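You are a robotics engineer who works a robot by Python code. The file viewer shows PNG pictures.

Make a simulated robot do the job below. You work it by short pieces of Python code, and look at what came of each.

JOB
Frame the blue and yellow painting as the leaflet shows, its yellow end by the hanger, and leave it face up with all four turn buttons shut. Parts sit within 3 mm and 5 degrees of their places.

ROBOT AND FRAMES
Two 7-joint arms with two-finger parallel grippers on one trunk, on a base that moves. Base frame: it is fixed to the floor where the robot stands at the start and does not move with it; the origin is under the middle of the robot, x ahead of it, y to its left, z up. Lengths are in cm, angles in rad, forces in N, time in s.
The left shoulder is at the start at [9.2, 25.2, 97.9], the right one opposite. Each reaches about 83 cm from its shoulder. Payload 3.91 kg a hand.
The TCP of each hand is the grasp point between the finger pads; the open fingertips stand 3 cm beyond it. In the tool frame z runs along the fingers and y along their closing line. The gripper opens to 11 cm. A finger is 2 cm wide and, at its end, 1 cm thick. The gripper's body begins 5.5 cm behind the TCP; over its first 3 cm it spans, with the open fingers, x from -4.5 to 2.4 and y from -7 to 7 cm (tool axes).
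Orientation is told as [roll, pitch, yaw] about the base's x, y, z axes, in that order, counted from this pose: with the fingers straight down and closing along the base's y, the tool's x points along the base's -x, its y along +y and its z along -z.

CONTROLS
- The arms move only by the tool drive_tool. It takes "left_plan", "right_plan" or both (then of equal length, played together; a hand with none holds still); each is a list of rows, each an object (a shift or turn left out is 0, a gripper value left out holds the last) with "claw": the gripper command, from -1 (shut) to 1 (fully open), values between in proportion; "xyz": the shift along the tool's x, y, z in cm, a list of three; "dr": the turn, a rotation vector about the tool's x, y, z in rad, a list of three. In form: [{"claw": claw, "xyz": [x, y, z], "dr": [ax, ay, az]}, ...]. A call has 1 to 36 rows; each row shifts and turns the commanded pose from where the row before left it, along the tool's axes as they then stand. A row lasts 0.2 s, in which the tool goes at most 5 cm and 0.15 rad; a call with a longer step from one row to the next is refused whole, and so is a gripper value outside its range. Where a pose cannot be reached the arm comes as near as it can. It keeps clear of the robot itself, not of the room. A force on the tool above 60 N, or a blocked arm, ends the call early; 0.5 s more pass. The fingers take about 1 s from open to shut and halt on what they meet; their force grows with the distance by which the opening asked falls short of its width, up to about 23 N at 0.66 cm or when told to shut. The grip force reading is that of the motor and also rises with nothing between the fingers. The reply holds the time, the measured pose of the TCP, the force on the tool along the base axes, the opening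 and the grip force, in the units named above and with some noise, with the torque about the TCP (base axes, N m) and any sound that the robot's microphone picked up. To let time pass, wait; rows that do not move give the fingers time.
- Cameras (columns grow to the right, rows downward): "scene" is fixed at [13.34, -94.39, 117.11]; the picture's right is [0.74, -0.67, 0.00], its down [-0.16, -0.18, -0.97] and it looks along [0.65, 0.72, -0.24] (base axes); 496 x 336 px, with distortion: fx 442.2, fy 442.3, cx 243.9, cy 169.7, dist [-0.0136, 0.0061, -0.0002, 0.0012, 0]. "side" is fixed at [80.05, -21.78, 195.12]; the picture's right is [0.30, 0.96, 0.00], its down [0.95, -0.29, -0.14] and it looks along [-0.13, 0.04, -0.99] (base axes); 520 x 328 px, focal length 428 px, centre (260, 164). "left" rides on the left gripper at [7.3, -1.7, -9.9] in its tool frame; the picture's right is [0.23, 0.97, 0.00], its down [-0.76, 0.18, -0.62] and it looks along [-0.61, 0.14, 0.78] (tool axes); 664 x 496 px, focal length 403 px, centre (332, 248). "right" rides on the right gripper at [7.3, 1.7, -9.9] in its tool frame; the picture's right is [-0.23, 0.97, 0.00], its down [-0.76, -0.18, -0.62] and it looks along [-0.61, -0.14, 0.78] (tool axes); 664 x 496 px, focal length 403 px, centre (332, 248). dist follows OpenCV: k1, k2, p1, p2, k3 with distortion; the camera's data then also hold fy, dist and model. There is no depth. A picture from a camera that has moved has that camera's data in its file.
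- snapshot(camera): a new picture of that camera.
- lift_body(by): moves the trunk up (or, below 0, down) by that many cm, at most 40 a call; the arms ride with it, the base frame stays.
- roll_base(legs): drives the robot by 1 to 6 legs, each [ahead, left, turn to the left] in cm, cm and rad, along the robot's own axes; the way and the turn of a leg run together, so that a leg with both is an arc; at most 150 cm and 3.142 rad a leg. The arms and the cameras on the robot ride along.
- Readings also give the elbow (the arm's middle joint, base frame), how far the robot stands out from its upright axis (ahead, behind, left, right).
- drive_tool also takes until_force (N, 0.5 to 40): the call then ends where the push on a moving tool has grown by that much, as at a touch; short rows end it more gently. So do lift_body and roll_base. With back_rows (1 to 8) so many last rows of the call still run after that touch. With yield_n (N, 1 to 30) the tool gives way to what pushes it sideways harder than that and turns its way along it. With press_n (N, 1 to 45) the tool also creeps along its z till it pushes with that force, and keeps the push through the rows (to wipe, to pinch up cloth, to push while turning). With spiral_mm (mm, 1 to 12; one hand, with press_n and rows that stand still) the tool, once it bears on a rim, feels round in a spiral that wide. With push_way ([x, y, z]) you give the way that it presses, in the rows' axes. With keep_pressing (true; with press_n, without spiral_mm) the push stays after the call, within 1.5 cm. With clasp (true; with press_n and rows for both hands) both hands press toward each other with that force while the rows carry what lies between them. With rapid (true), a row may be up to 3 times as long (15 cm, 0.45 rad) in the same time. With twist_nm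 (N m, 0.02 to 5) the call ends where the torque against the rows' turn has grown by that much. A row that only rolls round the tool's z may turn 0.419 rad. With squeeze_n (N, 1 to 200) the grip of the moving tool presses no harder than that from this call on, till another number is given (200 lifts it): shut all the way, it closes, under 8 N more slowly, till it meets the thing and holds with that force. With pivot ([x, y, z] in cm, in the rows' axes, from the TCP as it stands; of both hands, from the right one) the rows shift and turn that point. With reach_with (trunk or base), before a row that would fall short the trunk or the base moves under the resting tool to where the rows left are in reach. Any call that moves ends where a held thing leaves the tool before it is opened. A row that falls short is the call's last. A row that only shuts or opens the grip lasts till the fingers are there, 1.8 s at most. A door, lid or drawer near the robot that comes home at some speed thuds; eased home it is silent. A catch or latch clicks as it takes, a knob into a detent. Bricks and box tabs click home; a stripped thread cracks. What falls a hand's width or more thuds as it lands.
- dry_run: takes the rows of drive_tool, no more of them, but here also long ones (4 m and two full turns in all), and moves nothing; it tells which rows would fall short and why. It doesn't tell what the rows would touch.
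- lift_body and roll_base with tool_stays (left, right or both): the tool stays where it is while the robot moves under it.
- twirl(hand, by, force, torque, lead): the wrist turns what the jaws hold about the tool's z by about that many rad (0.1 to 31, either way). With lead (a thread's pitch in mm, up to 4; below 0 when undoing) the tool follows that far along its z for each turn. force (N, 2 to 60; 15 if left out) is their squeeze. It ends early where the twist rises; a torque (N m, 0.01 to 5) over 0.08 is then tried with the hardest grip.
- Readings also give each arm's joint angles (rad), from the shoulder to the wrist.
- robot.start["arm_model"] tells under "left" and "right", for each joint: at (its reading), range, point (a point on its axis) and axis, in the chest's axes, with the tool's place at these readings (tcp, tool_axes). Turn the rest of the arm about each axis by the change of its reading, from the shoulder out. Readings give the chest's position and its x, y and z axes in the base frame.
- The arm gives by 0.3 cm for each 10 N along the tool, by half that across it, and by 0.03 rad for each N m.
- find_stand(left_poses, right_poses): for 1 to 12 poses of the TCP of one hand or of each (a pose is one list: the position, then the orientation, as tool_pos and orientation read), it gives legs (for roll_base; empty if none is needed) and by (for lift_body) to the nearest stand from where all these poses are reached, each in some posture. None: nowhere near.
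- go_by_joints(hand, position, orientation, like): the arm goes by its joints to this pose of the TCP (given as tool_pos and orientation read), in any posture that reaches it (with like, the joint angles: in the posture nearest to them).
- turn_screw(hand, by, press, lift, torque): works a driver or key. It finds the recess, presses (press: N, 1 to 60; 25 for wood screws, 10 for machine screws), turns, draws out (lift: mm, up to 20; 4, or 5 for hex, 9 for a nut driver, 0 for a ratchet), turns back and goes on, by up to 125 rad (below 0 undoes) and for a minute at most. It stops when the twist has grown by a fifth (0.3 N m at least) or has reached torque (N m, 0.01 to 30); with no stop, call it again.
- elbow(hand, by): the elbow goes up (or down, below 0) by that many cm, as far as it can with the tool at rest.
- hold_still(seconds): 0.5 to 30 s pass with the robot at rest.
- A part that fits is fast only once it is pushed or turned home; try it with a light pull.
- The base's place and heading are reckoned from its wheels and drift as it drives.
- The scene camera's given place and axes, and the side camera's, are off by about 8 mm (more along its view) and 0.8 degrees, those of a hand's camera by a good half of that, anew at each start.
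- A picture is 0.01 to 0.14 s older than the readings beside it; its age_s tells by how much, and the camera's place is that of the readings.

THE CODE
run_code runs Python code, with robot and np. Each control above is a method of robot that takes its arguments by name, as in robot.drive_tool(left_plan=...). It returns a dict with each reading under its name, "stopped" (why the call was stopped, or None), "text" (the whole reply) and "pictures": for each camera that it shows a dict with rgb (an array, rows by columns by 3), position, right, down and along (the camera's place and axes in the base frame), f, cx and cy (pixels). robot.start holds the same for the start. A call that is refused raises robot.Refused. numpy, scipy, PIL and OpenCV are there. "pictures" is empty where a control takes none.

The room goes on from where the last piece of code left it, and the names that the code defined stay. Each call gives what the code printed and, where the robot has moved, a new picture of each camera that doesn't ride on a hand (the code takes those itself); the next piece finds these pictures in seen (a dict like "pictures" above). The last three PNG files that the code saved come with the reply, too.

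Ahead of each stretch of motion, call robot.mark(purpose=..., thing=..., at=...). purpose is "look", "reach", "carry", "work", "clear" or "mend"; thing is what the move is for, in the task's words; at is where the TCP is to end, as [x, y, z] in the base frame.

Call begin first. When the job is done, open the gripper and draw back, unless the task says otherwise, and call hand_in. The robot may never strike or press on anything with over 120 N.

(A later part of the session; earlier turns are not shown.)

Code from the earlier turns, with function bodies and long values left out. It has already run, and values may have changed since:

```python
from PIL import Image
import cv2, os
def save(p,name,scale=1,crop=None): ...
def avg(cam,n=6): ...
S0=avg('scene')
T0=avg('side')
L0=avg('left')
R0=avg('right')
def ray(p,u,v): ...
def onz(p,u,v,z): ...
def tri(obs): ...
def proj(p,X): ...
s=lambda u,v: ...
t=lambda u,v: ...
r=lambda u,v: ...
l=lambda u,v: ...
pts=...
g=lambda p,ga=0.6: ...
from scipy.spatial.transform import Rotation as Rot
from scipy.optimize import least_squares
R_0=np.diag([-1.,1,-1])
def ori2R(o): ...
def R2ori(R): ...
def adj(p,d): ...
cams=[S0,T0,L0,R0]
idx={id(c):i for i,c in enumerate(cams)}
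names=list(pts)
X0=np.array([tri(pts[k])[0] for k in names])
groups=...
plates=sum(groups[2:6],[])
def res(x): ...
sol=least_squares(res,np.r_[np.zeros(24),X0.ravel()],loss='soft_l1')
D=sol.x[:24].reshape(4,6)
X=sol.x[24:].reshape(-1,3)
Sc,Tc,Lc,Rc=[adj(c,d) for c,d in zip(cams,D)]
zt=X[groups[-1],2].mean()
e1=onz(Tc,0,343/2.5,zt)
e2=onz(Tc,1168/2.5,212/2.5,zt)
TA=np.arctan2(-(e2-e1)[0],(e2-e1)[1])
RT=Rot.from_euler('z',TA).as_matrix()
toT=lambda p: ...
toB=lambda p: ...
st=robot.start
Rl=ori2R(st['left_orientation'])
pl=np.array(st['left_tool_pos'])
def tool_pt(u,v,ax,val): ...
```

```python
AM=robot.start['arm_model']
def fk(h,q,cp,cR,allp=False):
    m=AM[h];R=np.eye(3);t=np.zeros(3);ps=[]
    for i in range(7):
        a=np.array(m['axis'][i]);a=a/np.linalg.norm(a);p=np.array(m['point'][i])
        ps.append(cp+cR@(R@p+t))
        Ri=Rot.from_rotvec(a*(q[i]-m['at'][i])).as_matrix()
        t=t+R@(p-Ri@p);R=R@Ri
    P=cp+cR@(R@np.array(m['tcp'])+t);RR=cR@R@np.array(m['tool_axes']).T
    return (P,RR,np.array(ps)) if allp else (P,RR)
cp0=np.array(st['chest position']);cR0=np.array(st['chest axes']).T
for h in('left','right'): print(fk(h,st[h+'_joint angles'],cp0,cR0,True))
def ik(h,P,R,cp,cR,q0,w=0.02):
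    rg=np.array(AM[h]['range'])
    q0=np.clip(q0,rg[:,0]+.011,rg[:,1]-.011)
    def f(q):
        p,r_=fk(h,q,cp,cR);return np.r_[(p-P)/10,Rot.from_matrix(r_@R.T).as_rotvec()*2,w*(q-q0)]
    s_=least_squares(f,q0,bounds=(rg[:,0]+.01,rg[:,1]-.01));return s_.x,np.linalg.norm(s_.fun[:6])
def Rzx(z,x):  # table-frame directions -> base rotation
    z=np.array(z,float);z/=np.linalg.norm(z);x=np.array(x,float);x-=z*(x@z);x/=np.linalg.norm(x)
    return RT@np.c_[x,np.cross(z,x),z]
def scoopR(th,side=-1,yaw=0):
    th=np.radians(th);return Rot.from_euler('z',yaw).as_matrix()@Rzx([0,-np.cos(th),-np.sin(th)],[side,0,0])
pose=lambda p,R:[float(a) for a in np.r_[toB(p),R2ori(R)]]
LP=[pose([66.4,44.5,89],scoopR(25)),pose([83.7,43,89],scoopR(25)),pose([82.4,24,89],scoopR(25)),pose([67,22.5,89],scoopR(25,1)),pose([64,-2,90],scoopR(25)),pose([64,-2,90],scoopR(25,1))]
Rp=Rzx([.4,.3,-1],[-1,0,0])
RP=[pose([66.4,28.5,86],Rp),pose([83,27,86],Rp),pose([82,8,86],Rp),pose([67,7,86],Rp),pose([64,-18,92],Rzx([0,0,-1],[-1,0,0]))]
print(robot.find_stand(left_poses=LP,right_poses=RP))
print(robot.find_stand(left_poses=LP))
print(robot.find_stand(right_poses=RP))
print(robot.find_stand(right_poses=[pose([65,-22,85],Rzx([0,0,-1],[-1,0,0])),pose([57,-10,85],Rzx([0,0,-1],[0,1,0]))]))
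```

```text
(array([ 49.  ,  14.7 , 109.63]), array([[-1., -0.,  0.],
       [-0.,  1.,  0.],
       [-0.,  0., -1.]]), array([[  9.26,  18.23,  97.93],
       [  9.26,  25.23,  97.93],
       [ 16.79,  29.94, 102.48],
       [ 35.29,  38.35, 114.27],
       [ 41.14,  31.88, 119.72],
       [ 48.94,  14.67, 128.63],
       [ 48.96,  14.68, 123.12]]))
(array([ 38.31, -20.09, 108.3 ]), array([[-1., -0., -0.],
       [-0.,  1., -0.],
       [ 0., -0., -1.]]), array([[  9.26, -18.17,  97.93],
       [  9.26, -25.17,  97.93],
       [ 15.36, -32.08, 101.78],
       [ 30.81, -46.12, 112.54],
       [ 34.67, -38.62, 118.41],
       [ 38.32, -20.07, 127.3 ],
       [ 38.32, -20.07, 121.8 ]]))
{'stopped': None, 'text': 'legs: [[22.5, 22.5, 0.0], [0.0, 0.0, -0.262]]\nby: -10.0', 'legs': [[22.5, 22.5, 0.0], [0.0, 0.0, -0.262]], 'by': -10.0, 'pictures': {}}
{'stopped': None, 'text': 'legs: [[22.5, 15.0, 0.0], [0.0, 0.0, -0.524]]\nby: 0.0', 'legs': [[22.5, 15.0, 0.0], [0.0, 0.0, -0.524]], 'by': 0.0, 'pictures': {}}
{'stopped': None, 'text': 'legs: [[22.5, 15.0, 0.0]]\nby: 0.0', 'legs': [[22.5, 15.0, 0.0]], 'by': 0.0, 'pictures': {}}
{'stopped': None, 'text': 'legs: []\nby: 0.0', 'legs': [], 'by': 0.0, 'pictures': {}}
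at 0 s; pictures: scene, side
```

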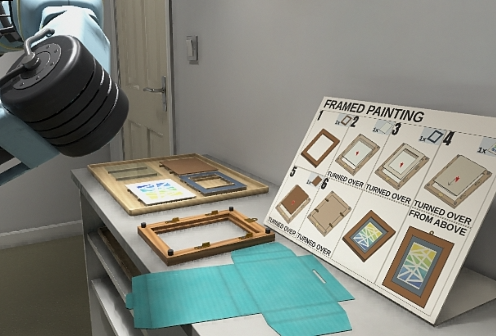

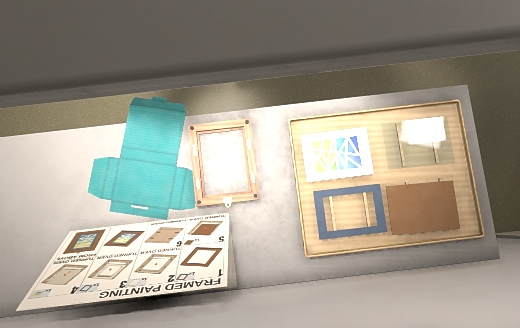

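```python
for u in(95,105,115,125):
    r_=robot.find_stand(left_poses=[pose([u,45,110],Rzx([1,0,0],[0,0,1]))]);print(u,r_['text'].replace('\n',' '))
def chest_at(u,v,hd):
    M=Rot.from_euler('z',TA+hd).as_matrix();return toB([u,v,0])+M@cp0,M@cR0
rng=np.random.default_rng(0)
def best(h,P,R,cp,cR,n=5):
    rg=np.array(AM[h]['range']);out=[]
    for k in range(n):
        q0=np.array(st[h+'_joint angles'])+rng.normal(size=7)*(0.7 if k else 0)
        q0=np.clip(q0,rg[:,0]+.05,rg[:,1]-.05)
        def f(q):
            p,r_,ps=fk(h,q,cp,cR,True);m=np.minimum(q-rg[:,0],rg[:,1]-q)
            return np.r_[(p-P)/3,Rot.from_matrix(r_@R.T).as_rotvec()*6,0.2*np.maximum(0,.5-m),0.02*max(0,98-ps[3,2])]
        s_=least_squares(f,q0,bounds=(rg[:,0],rg[:,1]),max_nfev=40);out.append((round(s_.cost,5),k,s_.x,np.linalg.norm(s_.fun[:6])))
    c,k,q,e=min(out,key=lambda a:a[:2]);ps=fk(h,q,cp,cR,True)[2]
    return q,e,np.minimum(q-rg[:,0],rg[:,1]-q).min(),toT(ps[3])
for stand in[(18,24,0),(18,22,-0.15)]:
    cp,cR=chest_at(*stand);print(stand)
    for h,PP in(('left',LP),('right',RP)):
        for p in PP:
            q,e,m,el=best(h,np.array(p[:3]),ori2R(p[3:]),cp,cR,2);print(h,toT(p[:3]),q,round(e,3),round(m,2),el)
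```

```text
code7:3: UserWarning: Gimbal lock detected. Setting third angle to zero since it is not possible to uniquely determine all angles.
  r_=robot.find_stand(left_poses=[pose([u,45,110],Rzx([1,0,0],[0,0,1]))]);print(u,r_['text'].replace('\n',' '))
95 legs: [[22.5, 0.0, 0.0], [0.0, 0.0, -0.262]] by: 0.0
105 legs: [[22.5, 7.5, 0.0], [0.0, 0.0, -0.524]] by: 0.0
115 legs: [[30.0, 30.0, 0.0], [0.0, 0.0, -1.047]] by: 0.0
125 legs: [[30.0, 30.0, 0.0], [0.0, 0.0, -1.047]] by: 0.0
(18, 24, 0)
left [66.4 44.5 89. ] [ 2.13  1.23 -1.5   1.94 -0.58  0.94 -2.78] 0.004 0.22 [41.22 79.58 96.99]
left [83.7 43.  89. ] [ 2.15  0.72 -1.47  1.12 -0.54  1.23 -2.95] 0.005 0.06 [54.12 69.06 96.46]
left [82.4 24.  89. ] [ 2.18  0.45 -1.55  1.23 -0.62  0.87 -2.74] 0.003 0.26 [58.58 60.87 97.06]
left [67.  22.5 89. ] [ 2.47  0.65 -1.91  1.95 -0.5   0.36  0.52] 0.0 0.5 [ 54.78  67.19 104.02]
left [64. -2. 90.] [ 2.22 -0.01 -1.57  1.54 -1.53  0.44 -1.61] 0.0 0.39 [60.52 45.9  98.02]
left [64. -2. 90.] [ 2.62 -0.1  -2.01  1.54 -2.86 -0.11 -3.  ] 0.07 0.0 [ 57.91  43.11 109.77]
right [66.4 28.5 86. ] [ 2.47  0.27 -1.67  1.95 -1.77  1.22 -1.34] 0.0 0.5 [ 59.13  -7.32 105.87]
right [83. 27. 86.] [ 2.32  0.19 -1.58  1.32 -1.69  1.2  -1.92] 0.0 0.59 [ 60.31  -4.52 101.55]
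right [82.  8. 86.] [ 2.27  0.69 -1.51  1.63 -1.66  1.23 -2.13] 0.0 0.69 [ 54.79 -20.02  99.77]
right [67.  7. 86.] [ 2.41  0.96 -1.62  2.24 -1.7   1.22 -1.76] 0.001 0.28 [ 48.51 -26.64 102.03]
right [ 64. -18.  92.] [ 2.56  1.3  -1.58  1.89 -1.38  1.85 -2.53] 0.002 0.16 [ 38.29 -32.46 101.91]
(18, 22, -0.15)
left [66.4 44.5 89. ] [ 1.49  1.52 -0.85  2.03 -0.56  1.   -2.83] 0.004 0.18 [39.99 77.71 96.88]
left [83.7 43.  89. ] [ 2.12  1.04 -1.46  1.29 -0.53  1.22 -2.94] 0.005 0.06 [54.24 69.46 96.5 ]
left [82.4 24.  89. ] [ 2.18  0.76 -1.55  1.46 -0.63  0.82 -2.7 ] 0.003 0.3 [59.85 62.3  97.22]
left [67.  22.5 89. ] [ 2.22  0.99 -1.61  2.12 -1.01  0.49  0.93] 0.001 0.39 [55.41 68.31 98.  ]
left [64. -2. 90.] [ 2.22  0.26 -1.57  1.78 -1.8   0.45 -1.32] 0.0 0.66 [64.35 46.09 98.  ]
left [64. -2. 90.] [ 2.24  0.26 -1.6   1.78 -1.79  0.43  1.83] 0.0 0.66 [64.34 46.08 98.7 ]
right [66.4 28.5 86. ] [ 2.37  0.03 -1.57  1.74 -1.79  1.27 -1.47] 0.0 0.43 [ 56.26  -7.28 103.2 ]
right [83. 27. 86.] [ 2.32 -0.13 -1.57  0.99 -1.64  1.18 -2.08] 0.002 0.27 [ 56.55  -1.85 101.33]
right [82.  8. 86.] [ 2.31  0.39 -1.56  1.42 -1.6   1.18 -2.19] 0.0 0.66 [ 53.34 -18.79 101.02]
right [67.  7. 86.] [ 2.34  0.67 -1.55  2.08 -1.72  1.24 -1.78] 0.0 0.43 [ 48.14 -26.46 101.4 ]
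right [ 64. -18.  92.] [ 2.59  1.02 -1.68  1.79 -1.33  1.74 -2.51] 0.002 0.27 [ 37.96 -33.48 105.1 ]
at 0 s; pictures: scene, side
```

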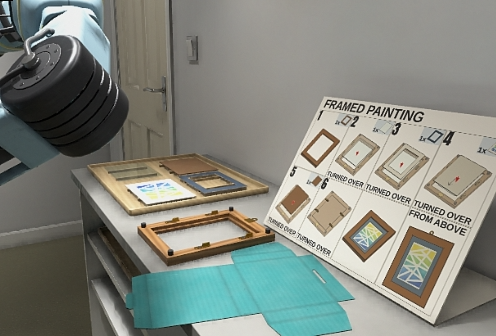

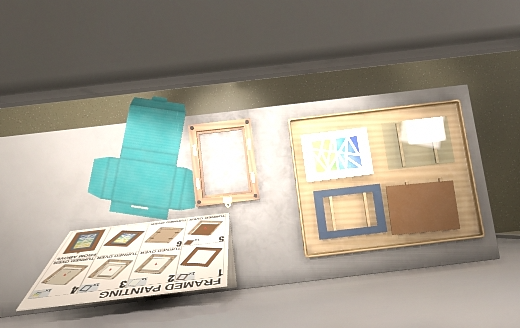

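```python
from scipy.interpolate import PchipInterpolator
import warnings; warnings.filterwarnings('ignore')
cur=dict(robot.start)
def upd(r_):
    global cur
    cur={**cur,**{k:v for k,v in r_.items()}};return r_
def here(h): return np.array(cur[h+'_tool_pos'],float),ori2R(cur[h+'_orientation'])
def gap2claw(g_): return float(np.clip(g_/11*2-1,-1,1))
def show(hs=('left','right')):
    print('t',cur['t'],'stopped',cur['stopped'])
    for h in hs:
        p,R=here(h);print(h,'T',toT(p),'z',toT(R[:,2]).round(3).tolist(),'x',toT(R[:,0]).round(3).tolist(),'F',cur[h+'_contact_force'],'M',cur[h+'_moment'],'gap',cur[h+'_finger_gap'],cur[h+'_grip_force'],'\n   q',cur[h+'_joint angles'],'elb',toT(cur[h+'_elbow']))
def mkpath(h,wps,vmax,wmax,start=None):
    # wps: (table pos, R, gap or None); returns function of s in 0..1 and cost in rows
    p,R=start or here(h);Ps=[p];Rs=[R];G=[cur[h+'_finger_gap']];anyg=False
    for w in wps:
        Ps.append(toB(w[0]));Rs.append(w[1] if w[1] is not None else Rs[-1])
        g_=w[2] if len(w)>2 else None
        anyg|=g_ is not None;G.append(G[-1] if g_ is None else g_)
    rv=[Rot.from_matrix(Rs[i].T@Rs[i+1]).as_rotvec() for i in range(len(wps))]
    c=np.r_[0,np.cumsum([max(np.linalg.norm(Ps[i+1]-Ps[i])/vmax,np.linalg.norm(rv[i])/wmax,1e-3) for i in range(len(wps))])]
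    fp=PchipInterpolator(c/c[-1],np.array(Ps))
    def f(s_):
        x=s_*c[-1];i=min(np.searchsorted(c,x,'right')-1,len(wps)-1);a=(x-c[i])/(c[i+1]-c[i])
        return fp(s_),Rs[i]@Rot.from_rotvec(rv[i]*a).as_matrix(),(G[i]+(G[i+1]-G[i])*a if anyg else None)
    return f,c[-1]
def ease(n):
    w=np.minimum(np.minimum(np.arange(1,n+1),np.arange(n,0,-1))/3.,1);return np.cumsum(w)/w.sum()
def torows(start,poses):
    p,R=start;rows=[]
    for P,RR,g_ in poses:
        row={'xyz':(R.T@(P-p)).tolist(),'dr':Rot.from_matrix(R.T@RR).as_rotvec().tolist()}
        if g_ is not None: row['claw']=gap2claw(g_)
        rows.append(row);p,R=P,RR
    return rows
def plan(left=None,right=None,v=3.5,w=0.12):
    fs={h:mkpath(h,x,v,w) for h,x in(('left',left),('right',right)) if x}
    n=int(np.ceil(max(c for f,c in fs.values())))+2
    return {h+'_plan':torows(here(h),[f(min(s_,1)) for s_ in ease(n)]) for h,(f,c) in fs.items()}
def go(left=None,right=None,v=3.5,w=0.12,dry=False,quiet=False,**kw):
    pl_=plan(left,right,v,w)
    if dry: print(robot.dry_run(**pl_)['text']);return
    r_=upd(robot.drive_tool(**pl_,**kw))
    if not quiet: show([k[:-5] for k in pl_])
    ex=[ln for ln in r_['text'].split('\n') if ln.split(':')[0] not in robot.start]
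    if ex: print(ex)
    return r_
def mark(purpose,thing,at): robot.mark(purpose=purpose,thing=thing,at=[float(a) for a in toB(at)])
def shot(h,n=4):
    p=avg(h,n)
    if h in('left','right'): p['hand']=h;p['tool']=here(h);p['gap']=cur[h+'_finger_gap']
    return p
for h,p in(('left',L0),('right',R0)): p['hand']=h;p['tool']=here(h);p['gap']=10.97
Rdown=lambda yaw:Rzx([0,0,-1],[-np.cos(np.radians(yaw)),-np.sin(np.radians(yaw)),0])
go(right=[([65.6,-7.7,93],Rdown(0)),([65.6,-7.7,85.3],None),([68,-8,88],Rdown(-30)),([71.4,-11,85.3],Rdown(-90))],dry=True)
go(right=[([65.6,-7.7,93],Rdown(0))],dry=True)
```

```text
every row is in reach
every row is in reach
at 0 s; pictures: scene, side
```

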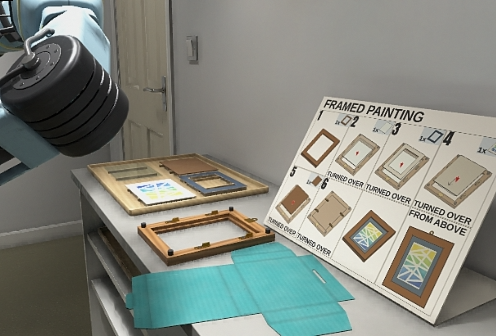

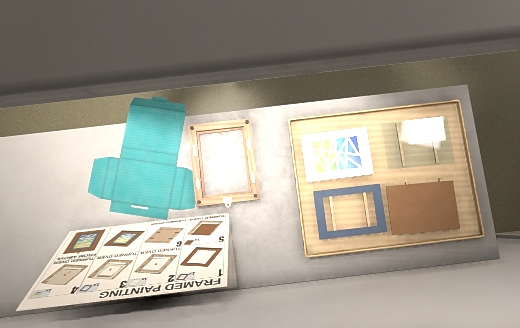

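```python
mark('reach','frame',[65.6,-7.9,85.3])
go(right=[([62.5,-8.4,93.5],Rdown(0),7.0)])
R1=shot('right');save(R1,'a.png',2)
print(cur['chest position'],cur['stands out'],cur['robot x, y, heading'])
```

```text
t 2.6 stopped None
right T [62.43 -8.18 93.29] z [-0.0, 0.001, -1.0] x [-1.0, -0.003, -0.0] F [0.6, 0.1, 0.1] M [0.0, -0.01, -0.04] gap 7.13 0.0 
   q [2.457, 0.555, -1.517, 1.386, -1.396, 1.785, -2.105] elb [ 44.79 -32.54 105.2 ]
["right joints allow a turn about the tool's z of: [5.236, -0.873]"]
[7.64, 0.03, 99.09] [65.2, 32.2, 45.6, 47.2] [0.1, -0.06, 0.004]
at 3 s; pictures: scene, side, a.png
```

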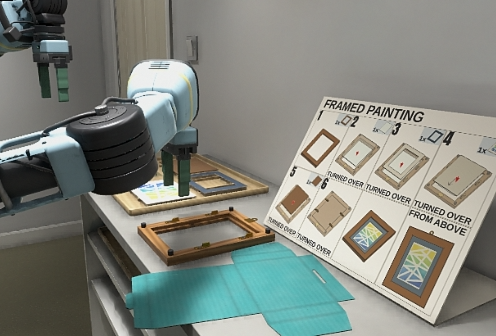

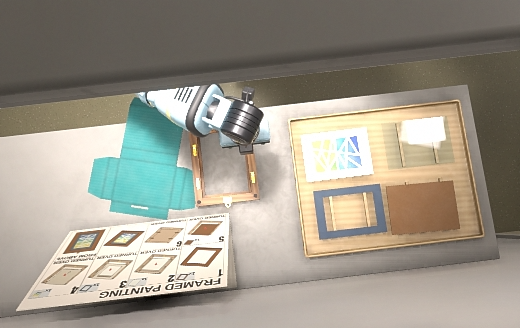

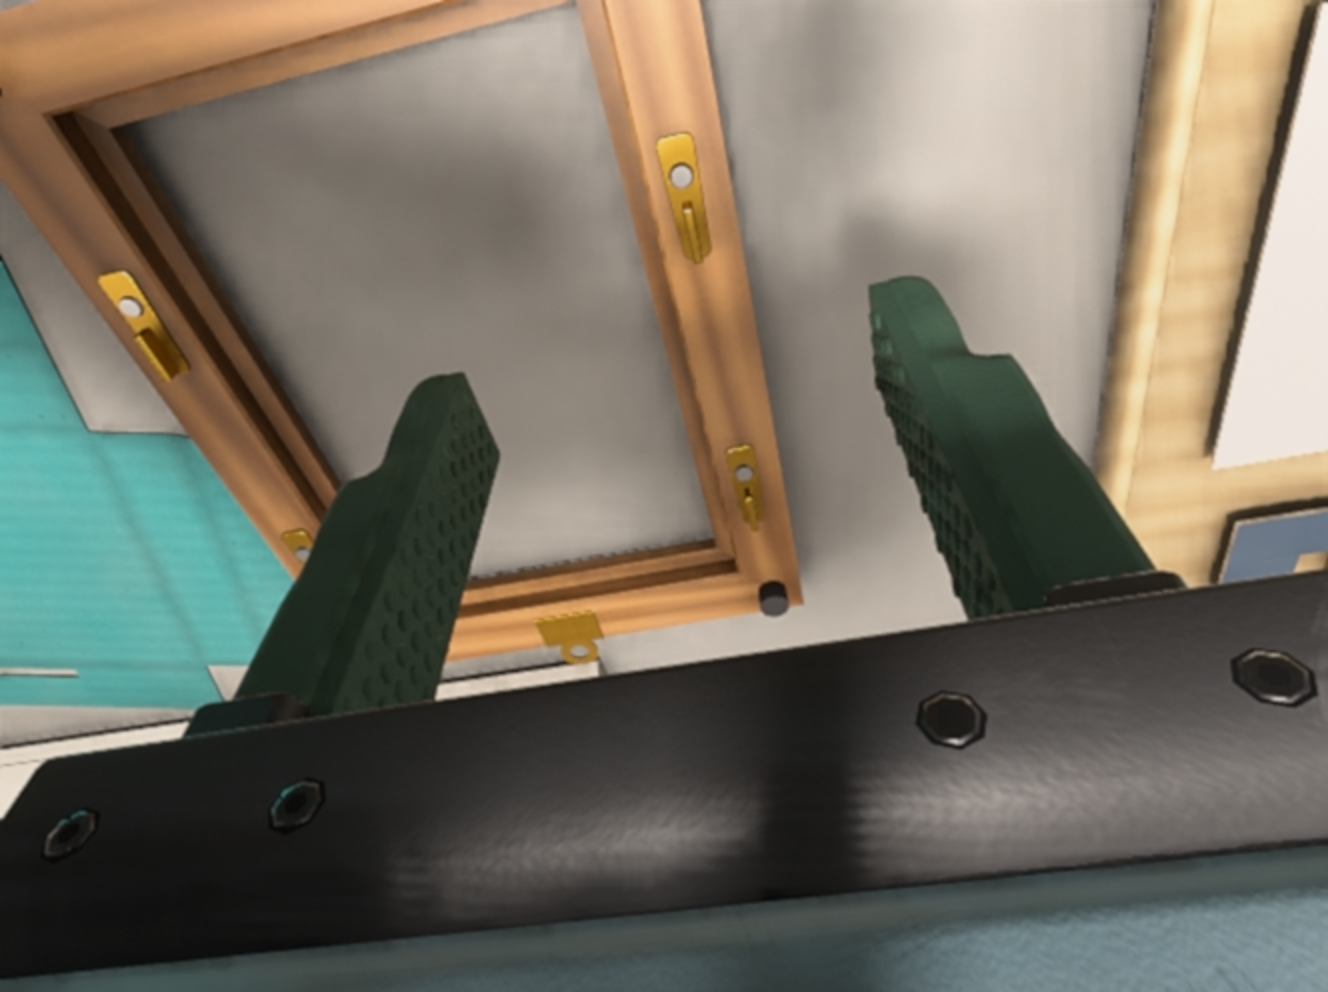

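```python
from PIL import ImageDraw
def tiles(items,name,half=20,sc=8,cols=4,ga=0.8):
    W=2*half*sc;rows=(len(items)+cols-1)//cols;out=Image.new('RGB',(cols*W,rows*W))
    for i,it in enumerate(items):
        p,u,v=it[:3];u=int(round(u));v=int(round(v))
        im=Image.fromarray(g(p,ga)).crop((u-half,v-half,u+half,v+half)).resize((W,W),Image.BICUBIC);d=ImageDraw.Draw(im)
        for a in range(u-half,u+half):
            if a%5==0: x=(a-u+half)*sc;d.line([x,0,x,6],fill='red');(a%10==0) and d.text((x-8,8),str(a),fill='red')
        for a in range(v-half,v+half):
            if a%5==0: y=(a-v+half)*sc;d.line([0,y,6,y],fill='red');(a%10==0) and d.text((8,y-5),str(a),fill='red')
        for (a,b) in (it[3] if len(it)>3 else [it[1:3]]):
            x=(a-u+half)*sc;y=(b-v+half)*sc;d.line([x-5,y,x+5,y],fill='cyan');d.line([x,y-5,x,y+5],fill='cyan')
        d.rectangle([0,0,W-1,W-1],outline='white');out.paste(im,((i%cols)*W,(i//cols)*W))
    out.save(name)
it=[(R1,25,57.5),(R1,37,55.5),(R1,56,63.5),(R1,368,285),(R1,357,270),(R1,401.5,302),(R1,340.5,87.5),(R1,372,236.5),(R1,65.5,153.5),(R1,347,116),(R1,80,177),(R1,375,255),
(R0,378,321),(R0,280,324.5),(R0,235.6,196.6),(R0,403.4,189.4)]
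tiles(it,'a.png')
print({k:v for k,v in R1.items() if k!='rgb'})
```

```text
{'position': array([ 53.18, -16.63, 103.34]), 'right': array([0.4 , 0.92, 0.  ]), 'down': array([ 0.72, -0.31,  0.62]), 'along': array([ 0.57, -0.25, -0.78]), 'f': 402.8, 'cx': 332.0, 'cy': 248.0, 'age_s': 0.047, 'hand': 'right', 'tool': (array([ 59.88, -19.45,  93.29]), array([[-0.98,  0.18,  0.  ],
       [ 0.18,  0.98,  0.  ],
       [-0.  ,  0.  , -1.  ]])), 'gap': 7.13}
at 3 s; pictures: a.png
```

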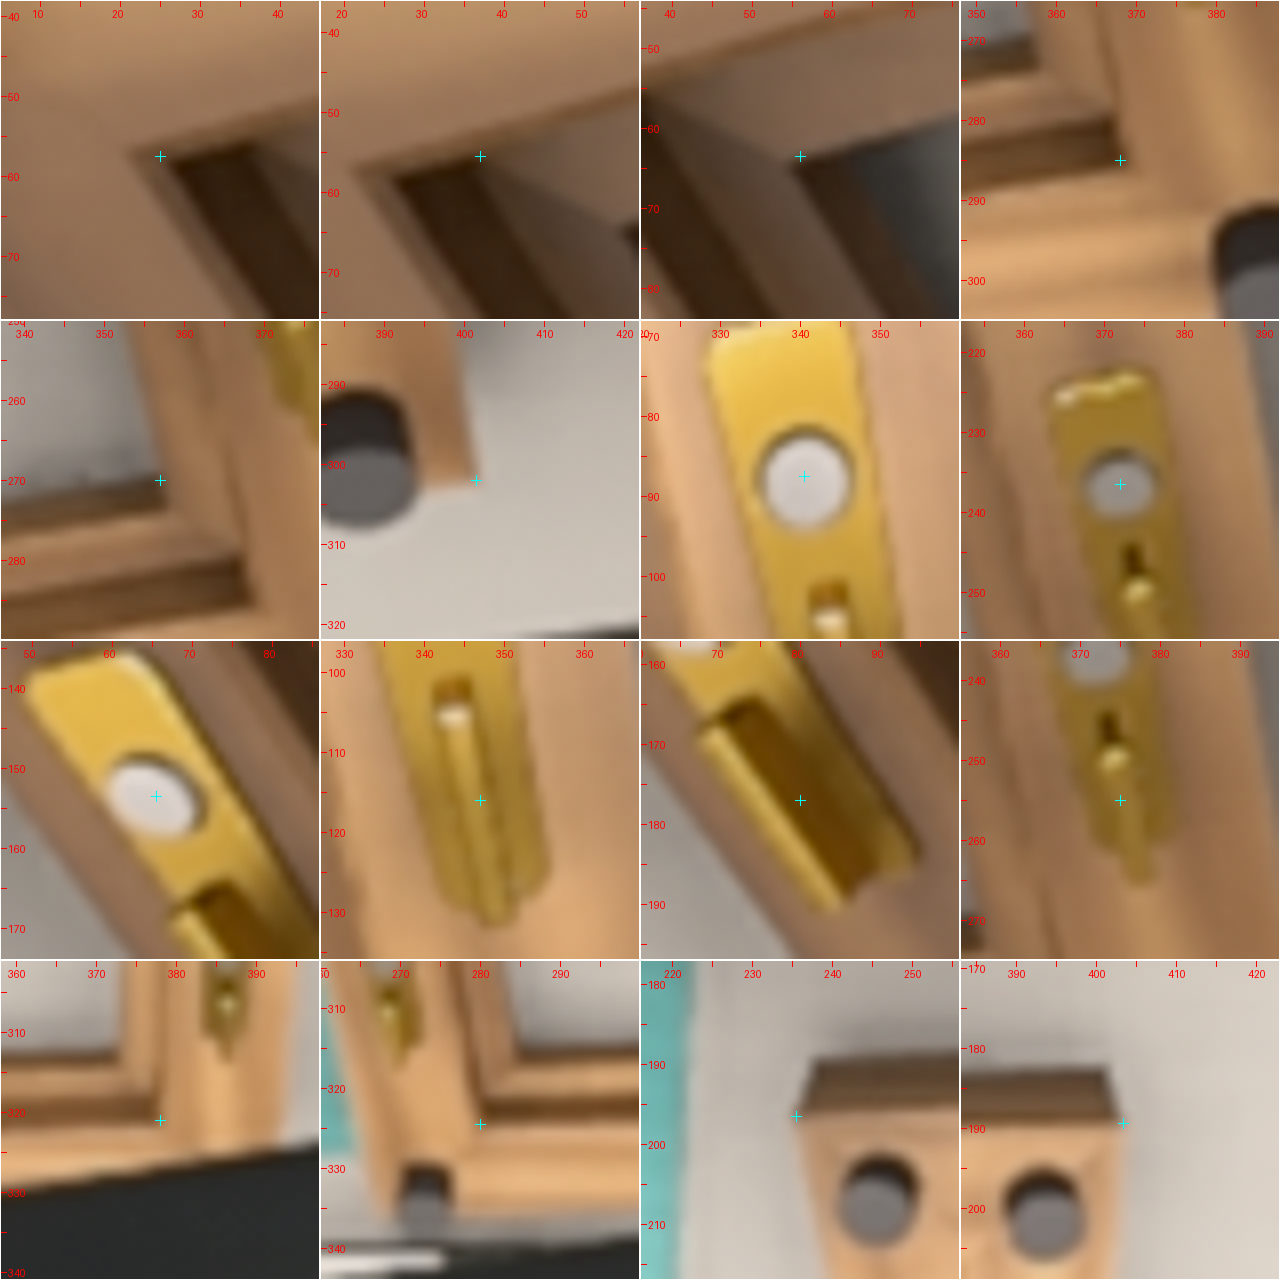

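```python
FD=dict(L=11.,W=8.5,H=1.4,l=9.,w=6.45,c=.15,hl=.5,l2=8.4,w2=5.85,fh=.8,fi=1.,ba=5.,bb=7.45,f0=.6,f1=2.,fz=.7)
def fpt(d,n,sa,sb):
    return {'ot':(sa*d['L'],sb*d['W'],d['H']),'ob':(sa*d['L'],sb*d['W'],0),'wt':(sa*d['l'],sb*d['w'],d['H']-d['c']),'ct':(sa*(d['l']+d['c']),sb*(d['w']+d['c']),d['H']),
    'wb':(sa*d['l'],sb*d['w'],d['hl']),'it':(sa*d['l2'],sb*d['w2'],d['hl']),'ib':(sa*d['l2'],sb*d['w2'],0),'ft':(sa*(d['L']-d['fi']),sb*(d['W']-d['fi']),d['H']+d['fh']),
    'sc':(sa*d['ba'],sb*d['bb'],d['H']+.25),'f0':(sa*d['ba']+d['f0'],sb*d['bb'],d['H']+d['fz']),'f1':(sa*d['ba']+d['f1'],sb*d['bb'],d['H']+d['fz'])}[n]
def f2B(fp,x): return toB(np.array(x)@Rot.from_euler('z',fp[3]).as_matrix().T+fp[:3])
O1=[('wt',-1,-1,26.3,58.2),('ct',-1,-1,21,57),('it',-1,-1,55,64),('wt',1,1,368.3,285.3),('wb',1,1,367,279.5),('ct',1,1,370.5,289),('it',1,1,357.8,273.5),('ib',1,1,357,269.5),('ot',1,1,401.6,302.3),('ft',1,1,386.8,302.7),('sc',-1,1,340.6,88.2),('sc',1,1,372,237),('sc',-1,-1,64.8,154.2),('f0',-1,1,343.6,104),('f1',-1,1,349,131.7),('f0',1,1,374.3,248),('f1',1,1,377.5,265.3),('f0',-1,-1,69,168),('f1',-1,-1,85,190)]
O0=[('ot',-1,-1,235.6,196.6),('ot',-1,1,403.2,189.4),('ob',-1,-1,237.8,189.2),('ob',-1,1,401.3,182.4),('ft',-1,-1,245.6,208),('ft',-1,1,393.7,202),('ft',1,-1,273,335.6),('wt',1,1,377.8,321),('wt',1,-1,280.2,324.5),('it',1,1,373,314.7),('it',1,-1,284.8,317.5),('sc',-1,-1,256.2,247.6),('sc',-1,1,389.8,242.8),('sc',1,-1,268.2,304.2),('sc',1,1,386.6,300.4),('f1',1,1,386,316.5),('f1',1,-1,270.3,317.5)]
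ks=list(FD)
def res(x):
    d=dict(zip(ks,x[4:]));r_=[]
    for p,O in((R0,O0),(R1,O1)):
        for n,sa,sb,u,v in O: r_+=list(proj(p,f2B(x[:4],fpt(d,n,sa,sb)))[0]-[u,v])
    return np.array(r_)
s_=least_squares(res,np.r_[65.6,-15.1,81.7,0,list(FD.values())],loss='soft_l1')
print(s_.x[:4].round(3).tolist(),{k:round(float(v),2) for k,v in zip(ks,s_.x[4:])},np.abs(s_.fun).max(),s_.fun.std())
print(s_.fun.reshape(-1,2).T)
FP0=s_.x[:4].copy();FD1=dict(zip(ks,s_.x[4:]))
# fingertip check of the camera
for p in(R0,R1):
    P_,R_=p['tool'];h=p['gap']/2
    print(proj(p,np.array([[1,-h,3],[-1,-h,3],[1,h,3],[-1,h,3]])@R_.T+P_))
tiles([(R0,182,197),(R0,204,235),(R0,493,131),(R0,493,179),(R1,232,186),(R1,250,227),(R1,434,143),(R1,437,190),(L0,172,128),(L0,173,176),(L0,478,193),(L0,458,231)],'a.png')
```

```text
[65.552, -14.804, 82.329, -0.001] {'L': 11.13, 'W': 8.33, 'H': 1.35, 'l': 8.81, 'w': 6.37, 'c': 0.12, 'hl': 0.53, 'l2': 8.23, 'w2': 5.77, 'fh': 0.47, 'fi': 0.99, 'ba': 4.43, 'bb': 7.28, 'f0': 0.65, 'f1': 2.03, 'fz': 0.66} 3.5083986222073804 1.1819955388770227
[[-0.89 -0.23 -0.58 -0.17 -0.06 -0.75 -0.04 -0.35 -0.63 -0.53 -0.66 -0.48 -0.31 -0.83 -0.38 -0.09 -1.01  0.8   0.21  0.17  0.18  0.74  0.24 -0.17
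   0.23  0.2  -0.22 -0.06 -0.33  0.53  0.05  0.43 -0.31  0.03  0.14 -0.1 ]
 [ 0.2   1.03  0.65  1.17 -0.63 -0.09  2.13  3.51  2.82  2.8   2.57  2.85  3.09  2.22  2.43  0.09  2.5  -0.34 -0.66 -0.09 -0.2  -1.46 -1.63 -0.1
  -1.2   2.77 -0.11 -0.65 -1.58 -1.37  0.24 -0.06 -0.05 -0.58 -0.32  0.12]]
[[180.59 193.59]
 [203.35 235.98]
 [486.86 128.59]
 [486.43 180.9 ]]
[[231.9  177.44]
 [251.15 221.56]
 [429.73 134.51]
 [434.1  185.12]]
at 3 s; pictures: a.png
```

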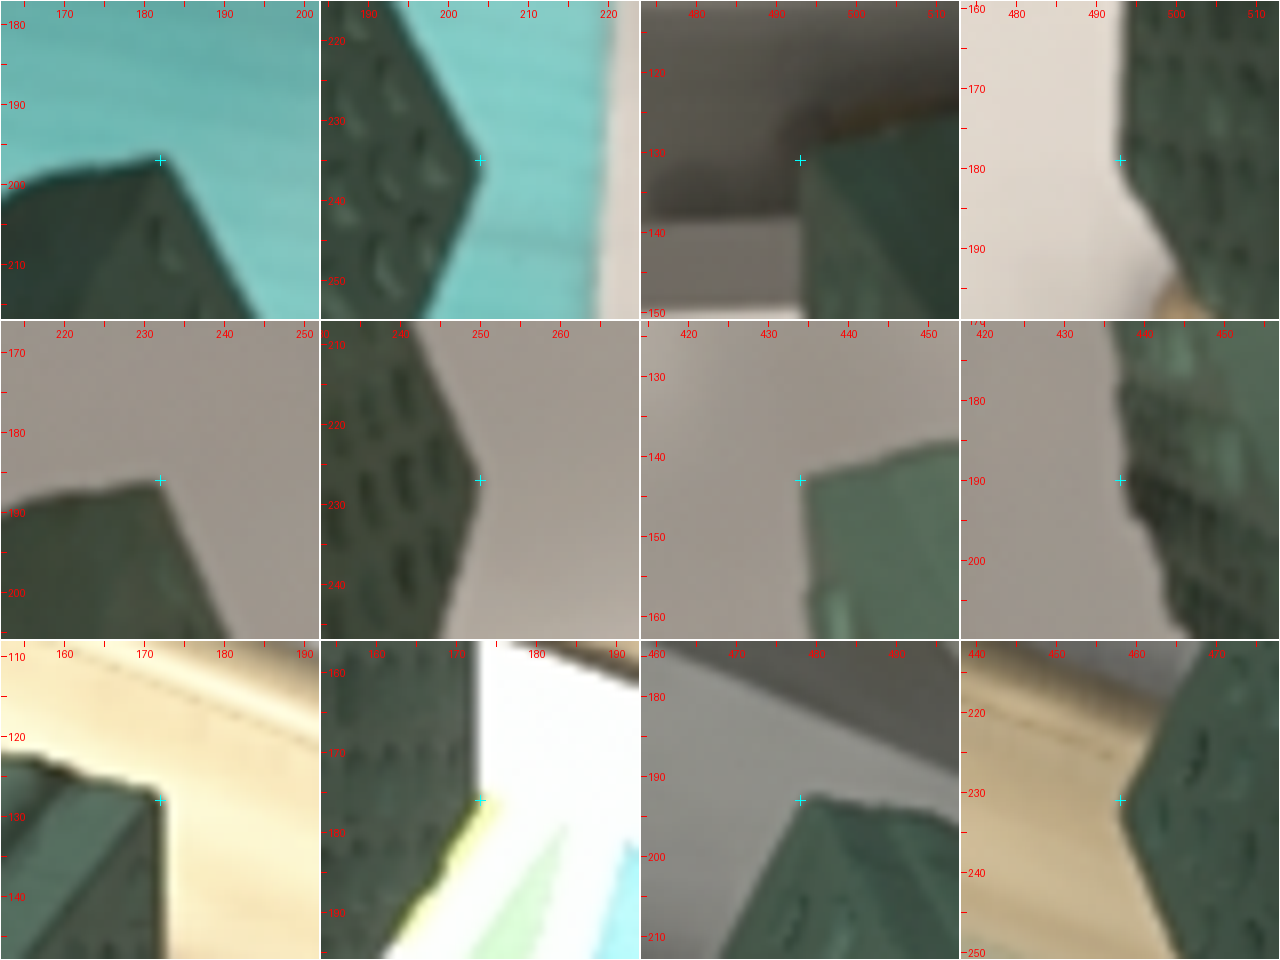

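```python
for i in range(3):
    r_=robot.snapshot(camera='right');p=r_['pictures']['right'];print(p['position'].tolist(),p['along'].tolist(),p['right'].tolist())
print(r_['text'],r_['taken'])
def camR(p): return np.c_[p['right'],p['down'],p['along']]
for p in(R0,R1,L0):
    P_,R_=p['tool'];print((R_.T@(p['position']-P_)).round(3).tolist(),(R_.T@camR(p)).T.round(4).tolist())
print(cur['text'])
```

```text
[53.18, -16.63, 103.34] [0.5717, -0.247, -0.7824] [0.3993, 0.9168, 0.0023]
[53.18, -16.63, 103.34] [0.5717, -0.247, -0.7824] [0.3993, 0.9168, 0.0023]
[53.18, -16.63, 103.34] [0.5717, -0.247, -0.7824] [0.3993, 0.9168, 0.0023]
taken 
[7.212, 1.673, -9.859] [[-0.2255, 0.9743, -0.0002], [-0.7624, -0.1767, -0.6225], [-0.6065, -0.1402, 0.7826]]
[7.098, 1.578, -10.048] [[-0.2277, 0.9737, -0.0013], [-0.7615, -0.179, -0.6229], [-0.6068, -0.1408, 0.7823]]
[7.38, -1.64, -9.903] [[0.2269, 0.974, -0.0007], [-0.7621, 0.1771, -0.6228], [-0.6063, 0.1419, 0.7824]]
t: 2.6
left_tool_pos: [48.93, 14.65, 109.55]
left_orientation: [-0.001, -0.002, 0.0]
left_contact_force: [-0.1, 0.1, -0.5]
left_moment: [-0.01, 0.02, 0.01]
left_finger_gap: 10.97
left_grip_force: 0.0
left_joint angles: [2.758, 0.492, -1.398, 1.484, -1.091, 2.011, -1.998]
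left_elbow: [35.4, 38.12, 114.3]
right_tool_pos: [59.88, -19.45, 93.29]
right_orientation: [0.001, 0.0, -0.181]
right_contact_force: [0.6, 0.1, 0.1]
right_moment: [0.0, -0.01, -0.04]
right_finger_gap: 7.13
right_grip_force: 0.0
right_joint angles: [2.457, 0.555, -1.517, 1.386, -1.396, 1.785, -2.105]
right_elbow: [38.09, -40.18, 105.2]
right joints allow a turn about the tool's z of: [5.236, -0.873]
trunk travel left (down, up): [-23.8, 27.6]
robot x, y, heading: [0.1, -0.06, 0.004]
stands out: [65.2, 32.2, 45.6, 47.2]
chest position: [7.64, 0.03, 99.09]
chest axes: [[0.8001, 0.0, -0.5999], [0.0, 1.0, 0.0], [0.5999, 0.0, 0.8001]]
at 3 s; pictures: none, as the robot has not moved
```

```python
def nomcam(h):
    s_=1 if h=='right' else -1
    az=np.arctan2(.2268,.9740);e=np.array([np.cos(az),s_*np.sin(az),0]);c_,sn=.7824,.6228
    al=-sn*e+[0,0,c_];dn=-c_*e-[0,0,sn];al/=np.linalg.norm(al);dn/=np.linalg.norm(dn)
    return 7.5*e+[0,0,-9.9],np.c_[np.cross(dn,al),dn,al]
def toolof(p,h):
    t_,R_=nomcam(h);R=Rot.from_matrix(camR(p)@R_.T).as_matrix();return np.array(p['position'])-R@t_,R
_hc={}
def here(h):
    if _hc.get(h,(None,))[0]!=cur['t']: _hc[h]=(cur['t'],toolof(robot.snapshot(camera=h)['pictures'][h],h))
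    return _hc[h][1]
for p in(R0,R1,L0): p['tool']=toolof(p,p['hand']);print(toT(p['tool'][0]))
CAL={'left':np.zeros(6),'right':np.zeros(6)}
def cal(p,d=None):
    d=CAL[p['hand']] if d is None else d;R=p['tool'][1];return adj(p,np.r_[R@d[:3],R@d[3:]])
TIPS=[(R0,1,-1,182.5,196.3),(R0,-1,-1,204.7,235.5),(R0,1,1,493,130.5),(R0,-1,1,492.6,179.7),(R1,1,-1,232.2,186),(R1,-1,-1,250.2,226.7),(R1,1,1,434,142.6),
(L0,1,-1,172.5,127.3),(L0,-1,-1,172.6,176.5),(L0,1,1,478.2,192.3),(L0,-1,1,457.7,232.3)]
def tipres(h,d,hw,tz,dg):
    r_=[]
    for p,sx,sy,u,v in TIPS:
        if p['hand']==h: r_+=list(proj(cal(p,d),p['tool'][0]+p['tool'][1]@[sx*hw,sy*(p['gap']/2+dg),tz])[0]-[u,v])
    return r_
def res(x):
    d=dict(zip(ks,x[13:]));r_=[]
    for p,O in((R0,O0),(R1,O1)):
        for n,sa,sb,u,v in O: r_+=list((proj(cal(p,x[4:10]),f2B(x[:4],fpt(d,n,sa,sb)))[0]-[u,v])*2)
    r_+=tipres('right',x[4:10],*x[10:13])
    r_+=list(x[4:7]/.3)+list(x[7:10]/.006)+[(x[11]-3)/.1,x[12]/.05]
    return np.array(r_)
s_=least_squares(res,np.r_[65.6,-15.1,81.7,0,np.zeros(6),.95,3,0,list(FD.values())],loss='soft_l1')
sd=np.sqrt(np.diag(np.linalg.inv(s_.jac.T@s_.jac)))
print(s_.x[:13].round(3).tolist(),'\n',sd[:13].round(3).tolist(),{k:round(float(v),2) for k,v in zip(ks,s_.x[13:])},np.abs(s_.fun).max(),s_.fun.std())
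print(s_.fun.reshape(-1,2).T)
FP0=s_.x[:4].copy();FD1=dict(zip(ks,s_.x[13:]));CAL['right']=s_.x[4:10].copy()
```

```text
[ 41.38 -12.85 108.28]
[62.64 -8.3  93.44]
[ 45.36  23.41 109.57]
[65.815, -15.007, 82.201, -0.004, 0.039, -0.072, 0.236, 0.003, -0.012, 0.005, 0.934, 2.98, 0.032] 
 [0.074, 0.044, 0.178, 0.002, 0.076, 0.03, 0.153, 0.002, 0.001, 0.002, 0.02, 0.101, 0.045] {'L': 10.98, 'W': 8.34, 'H': 1.34, 'l': 8.92, 'w': 6.34, 'c': 0.12, 'hl': 0.48, 'l2': 8.33, 'w2': 5.75, 'fh': 0.68, 'fi': 0.97, 'ba': 4.5, 'bb': 7.31, 'f0': 0.62, 'f1': 2.01, 'fz': 0.64} 5.4592637018063215 0.8402690204903348
[[-0.56 -0.03 -0.11  0.17 -0.07 -0.09  0.38 -0.68  0.87 -0.83  0.53 -0.42  0.24 -0.37 -0.02  0.53 -0.66  0.46 -0.52 -0.29 -0.12  0.96 -0.13 -0.34
   0.56 -0.33  0.21 -0.52  0.12  0.71 -0.58  0.44 -0.1   0.63 -0.13  0.12  0.49 -0.01  0.07 -0.27 -0.19  0.29 -0.23  0.13  0.79 -2.01 -0.2 ]
 [-0.62  0.61  0.27  0.86 -0.31  0.33 -0.66  1.9   0.67  0.12 -0.17  0.17  0.28 -0.21 -0.04 -5.46 -0.4   0.23 -0.25  0.2   1.14 -2.14 -1.84  0.62
  -0.67  0.87  0.31 -0.03 -0.4  -1.    0.11 -0.08  1.11 -0.16 -0.5   0.51  0.47  0.54 -0.7  -0.82  0.21  0.26  0.02 -0.24  0.43  0.87  0.64]]
at 3 s; pictures: none, as the robot has not moved
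```

```python
go(right=[([65.9,-7.67,87.6],Rdown(-0.2),2.7)],v=2)
R2=shot('right')
def overlay(p,segs,name,sc=2,crop=None,pts_=None,ga=0.8):
    crop=crop or (0,0,p['rgb'].shape[1],p['rgb'].shape[0])
    im=Image.fromarray(g(p,ga)).crop(crop);im=im.resize((int(im.width*sc),int(im.height*sc)),Image.BICUBIC);d=ImageDraw.Draw(im)
    for A,B in segs:
        X=np.linspace(A,B,40);X=X[(X-p['position'])@p['along']>2]
        if len(X)<2: continue
        for x,y in (proj(p,X)-crop[:2])*sc: d.ellipse([x-1,y-1,x+1,y+1],fill='red')
    if pts_ is not None:
        for x,y in (proj(p,np.array(pts_))-crop[:2])*sc: d.line([x-5,y,x+5,y],fill='cyan');d.line([x,y-5,x,y+5],fill='cyan')
    im.save(name)
CS=[(-1,-1),(1,-1),(1,1),(-1,1)]
def ring(fp,n,d=None):
    c=[f2B(fp,fpt(d or FD1,n,*s_)) for s_ in CS];return [(c[i],c[(i+1)%4]) for i in range(4)]
overlay(cal(R2),ring(FP0,'ot')+ring(FP0,'wt')+ring(FP0,'it'),'a.png',pts_=[f2B(FP0,fpt(FD1,n,*s_)) for s_ in CS for n in('sc','ft')])
```

```text
t 4.1 stopped None
right T [65.92 -7.77 87.55] z [-0.005, -0.002, -1.0] x [-1.0, 0.004, 0.005] F [0.7, -0.6, 0.2] M [0.0, 0.01, 0.01] gap 2.71 0.0 
   q [2.363, 0.504, -1.55, 1.267, -1.47, 1.702, -2.183] elb [ 46.02 -30.84 102.45]
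["right joints allow a turn about the tool's z of: [5.236, -0.698]"]
at 4 s; pictures: scene, side, a.png
```

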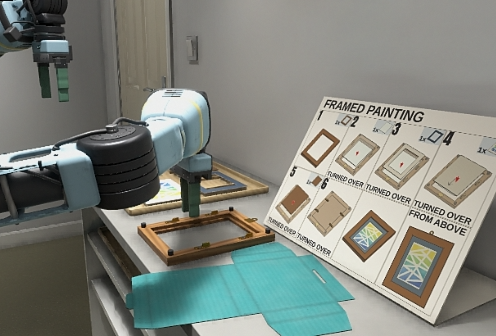

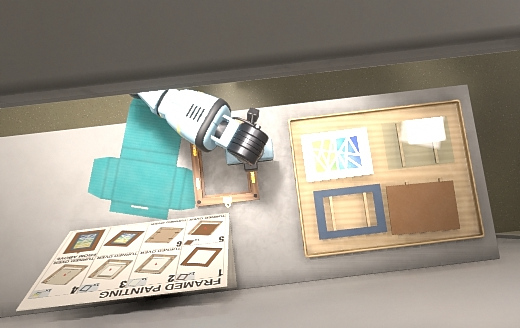

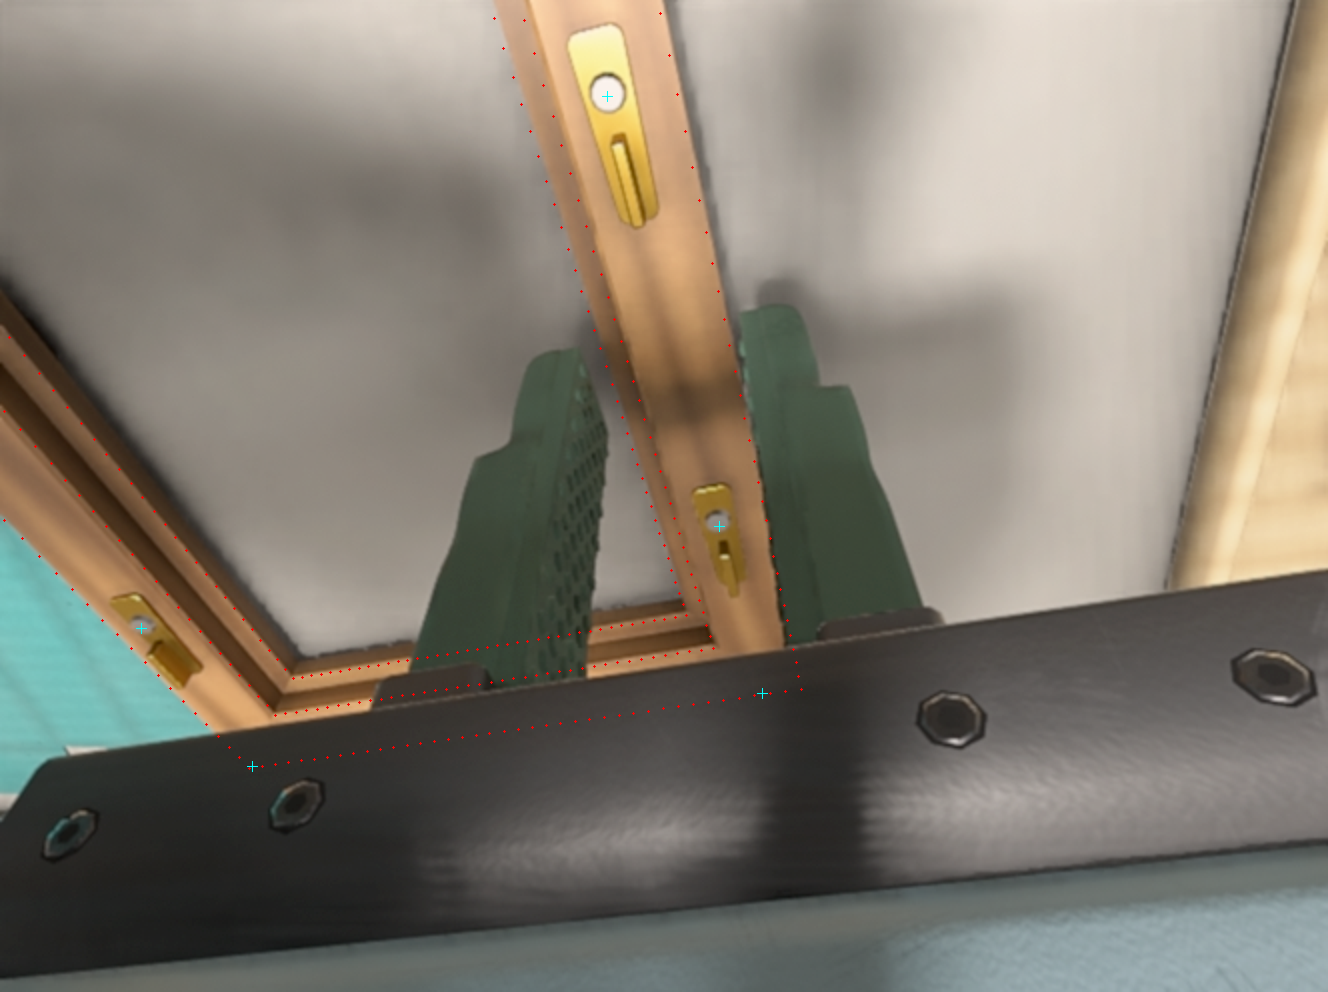

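```python
go(right=[([65.9,-7.66,85.2],Rdown(-0.2))],v=0.25,until_force=3)
print(cur['text'][:200])
ZL=here('right')[0][2]
```

```text
t 6.8 stopped stopped in row 11 (right hand): the force on the tool changed by as much as was asked; the commanded pose now lies on the row's line, as far along as the tool got
right T [65.66 -7.67 85.79] z [-0.002, -0.0, -1.0] x [-1.0, 0.005, 0.002] F [-0.1, 0.1, 0.3] M [-0.02, 0.05, 0.01] gap 2.71 0.1 
   q [2.334, 0.513, -1.557, 1.293, -1.491, 1.67, -2.171] elb [ 45.89 -31.18 101.82]
["right joints allow a turn about the tool's z of: [5.236, -0.698]", "stopped in row 11 (right hand): the force on the tool changed by as much as was asked; the commanded pose now lies on the row's line, as far along as the tool got"]
t: 6.8
left_tool_pos: [48.94, 14.67, 109.56]
left_orientation: [-0.001, -0.002, 0.0]
left_contact_force: [0.9, 0.4, 0.6]
left_moment: [0.0, -0.03, -0.02]
left_finger_gap: 10.97
left_grip_force: 0.1
le
at 7 s; pictures: scene, side
```

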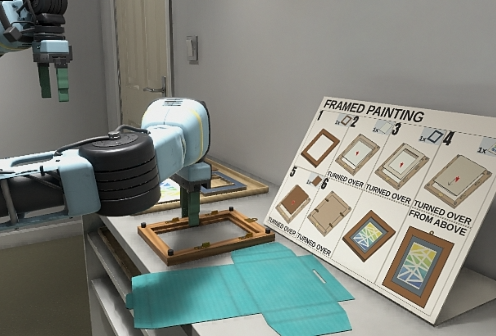

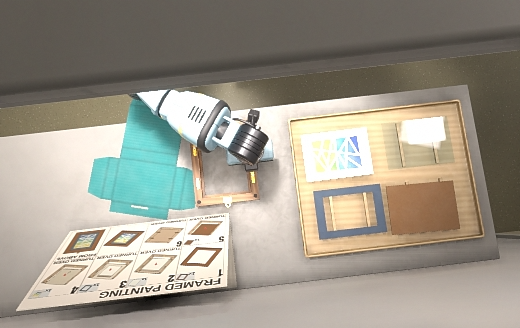

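```python
R3=shot('right')
upd(robot.drive_tool(right_plan=[{'claw':-1}]));show(['right'])
R4=shot('right')
overlay(cal(R4),ring(FP0,'ot')+ring(FP0,'wt')+ring(FP0,'it'),'a.png',pts_=[f2B(FP0,fpt(FD1,n,*s_)) for s_ in CS for n in('sc','ft')])
print('tray edge',toT(onz(cal(R2),1295/2,2/2,82.2)),toT(onz(cal(R2),1168/2,588/2,82.2)))
print('teal',toT(onz(cal(R1),187/2,436/2,82.3)),toT(onz(cal(R1),88/2,431/2,82.3)),toT(onz(cal(R0),337/1.5,228/1.5,82.3)))
```

```text
t 7.4 stopped None
right T [65.76 -7.78 85.69] z [-0.002, -0.0, -1.0] x [-1.0, 0.003, 0.002] F [-0.8, 0.1, 0.3] M [0.01, -0.09, 0.02] gap 1.96 22.9 
   q [2.334, 0.513, -1.557, 1.29, -1.491, 1.67, -2.173] elb [ 45.89 -31.18 101.82]
tray edge [62.92  3.24 82.2 ] [76.61  3.2  82.2 ]
teal [ 65.99 -24.55  82.3 ] [ 65.1  -27.44  82.3 ] [ 50.59 -23.71  82.3 ]
at 7 s; pictures: scene, side, a.png
```

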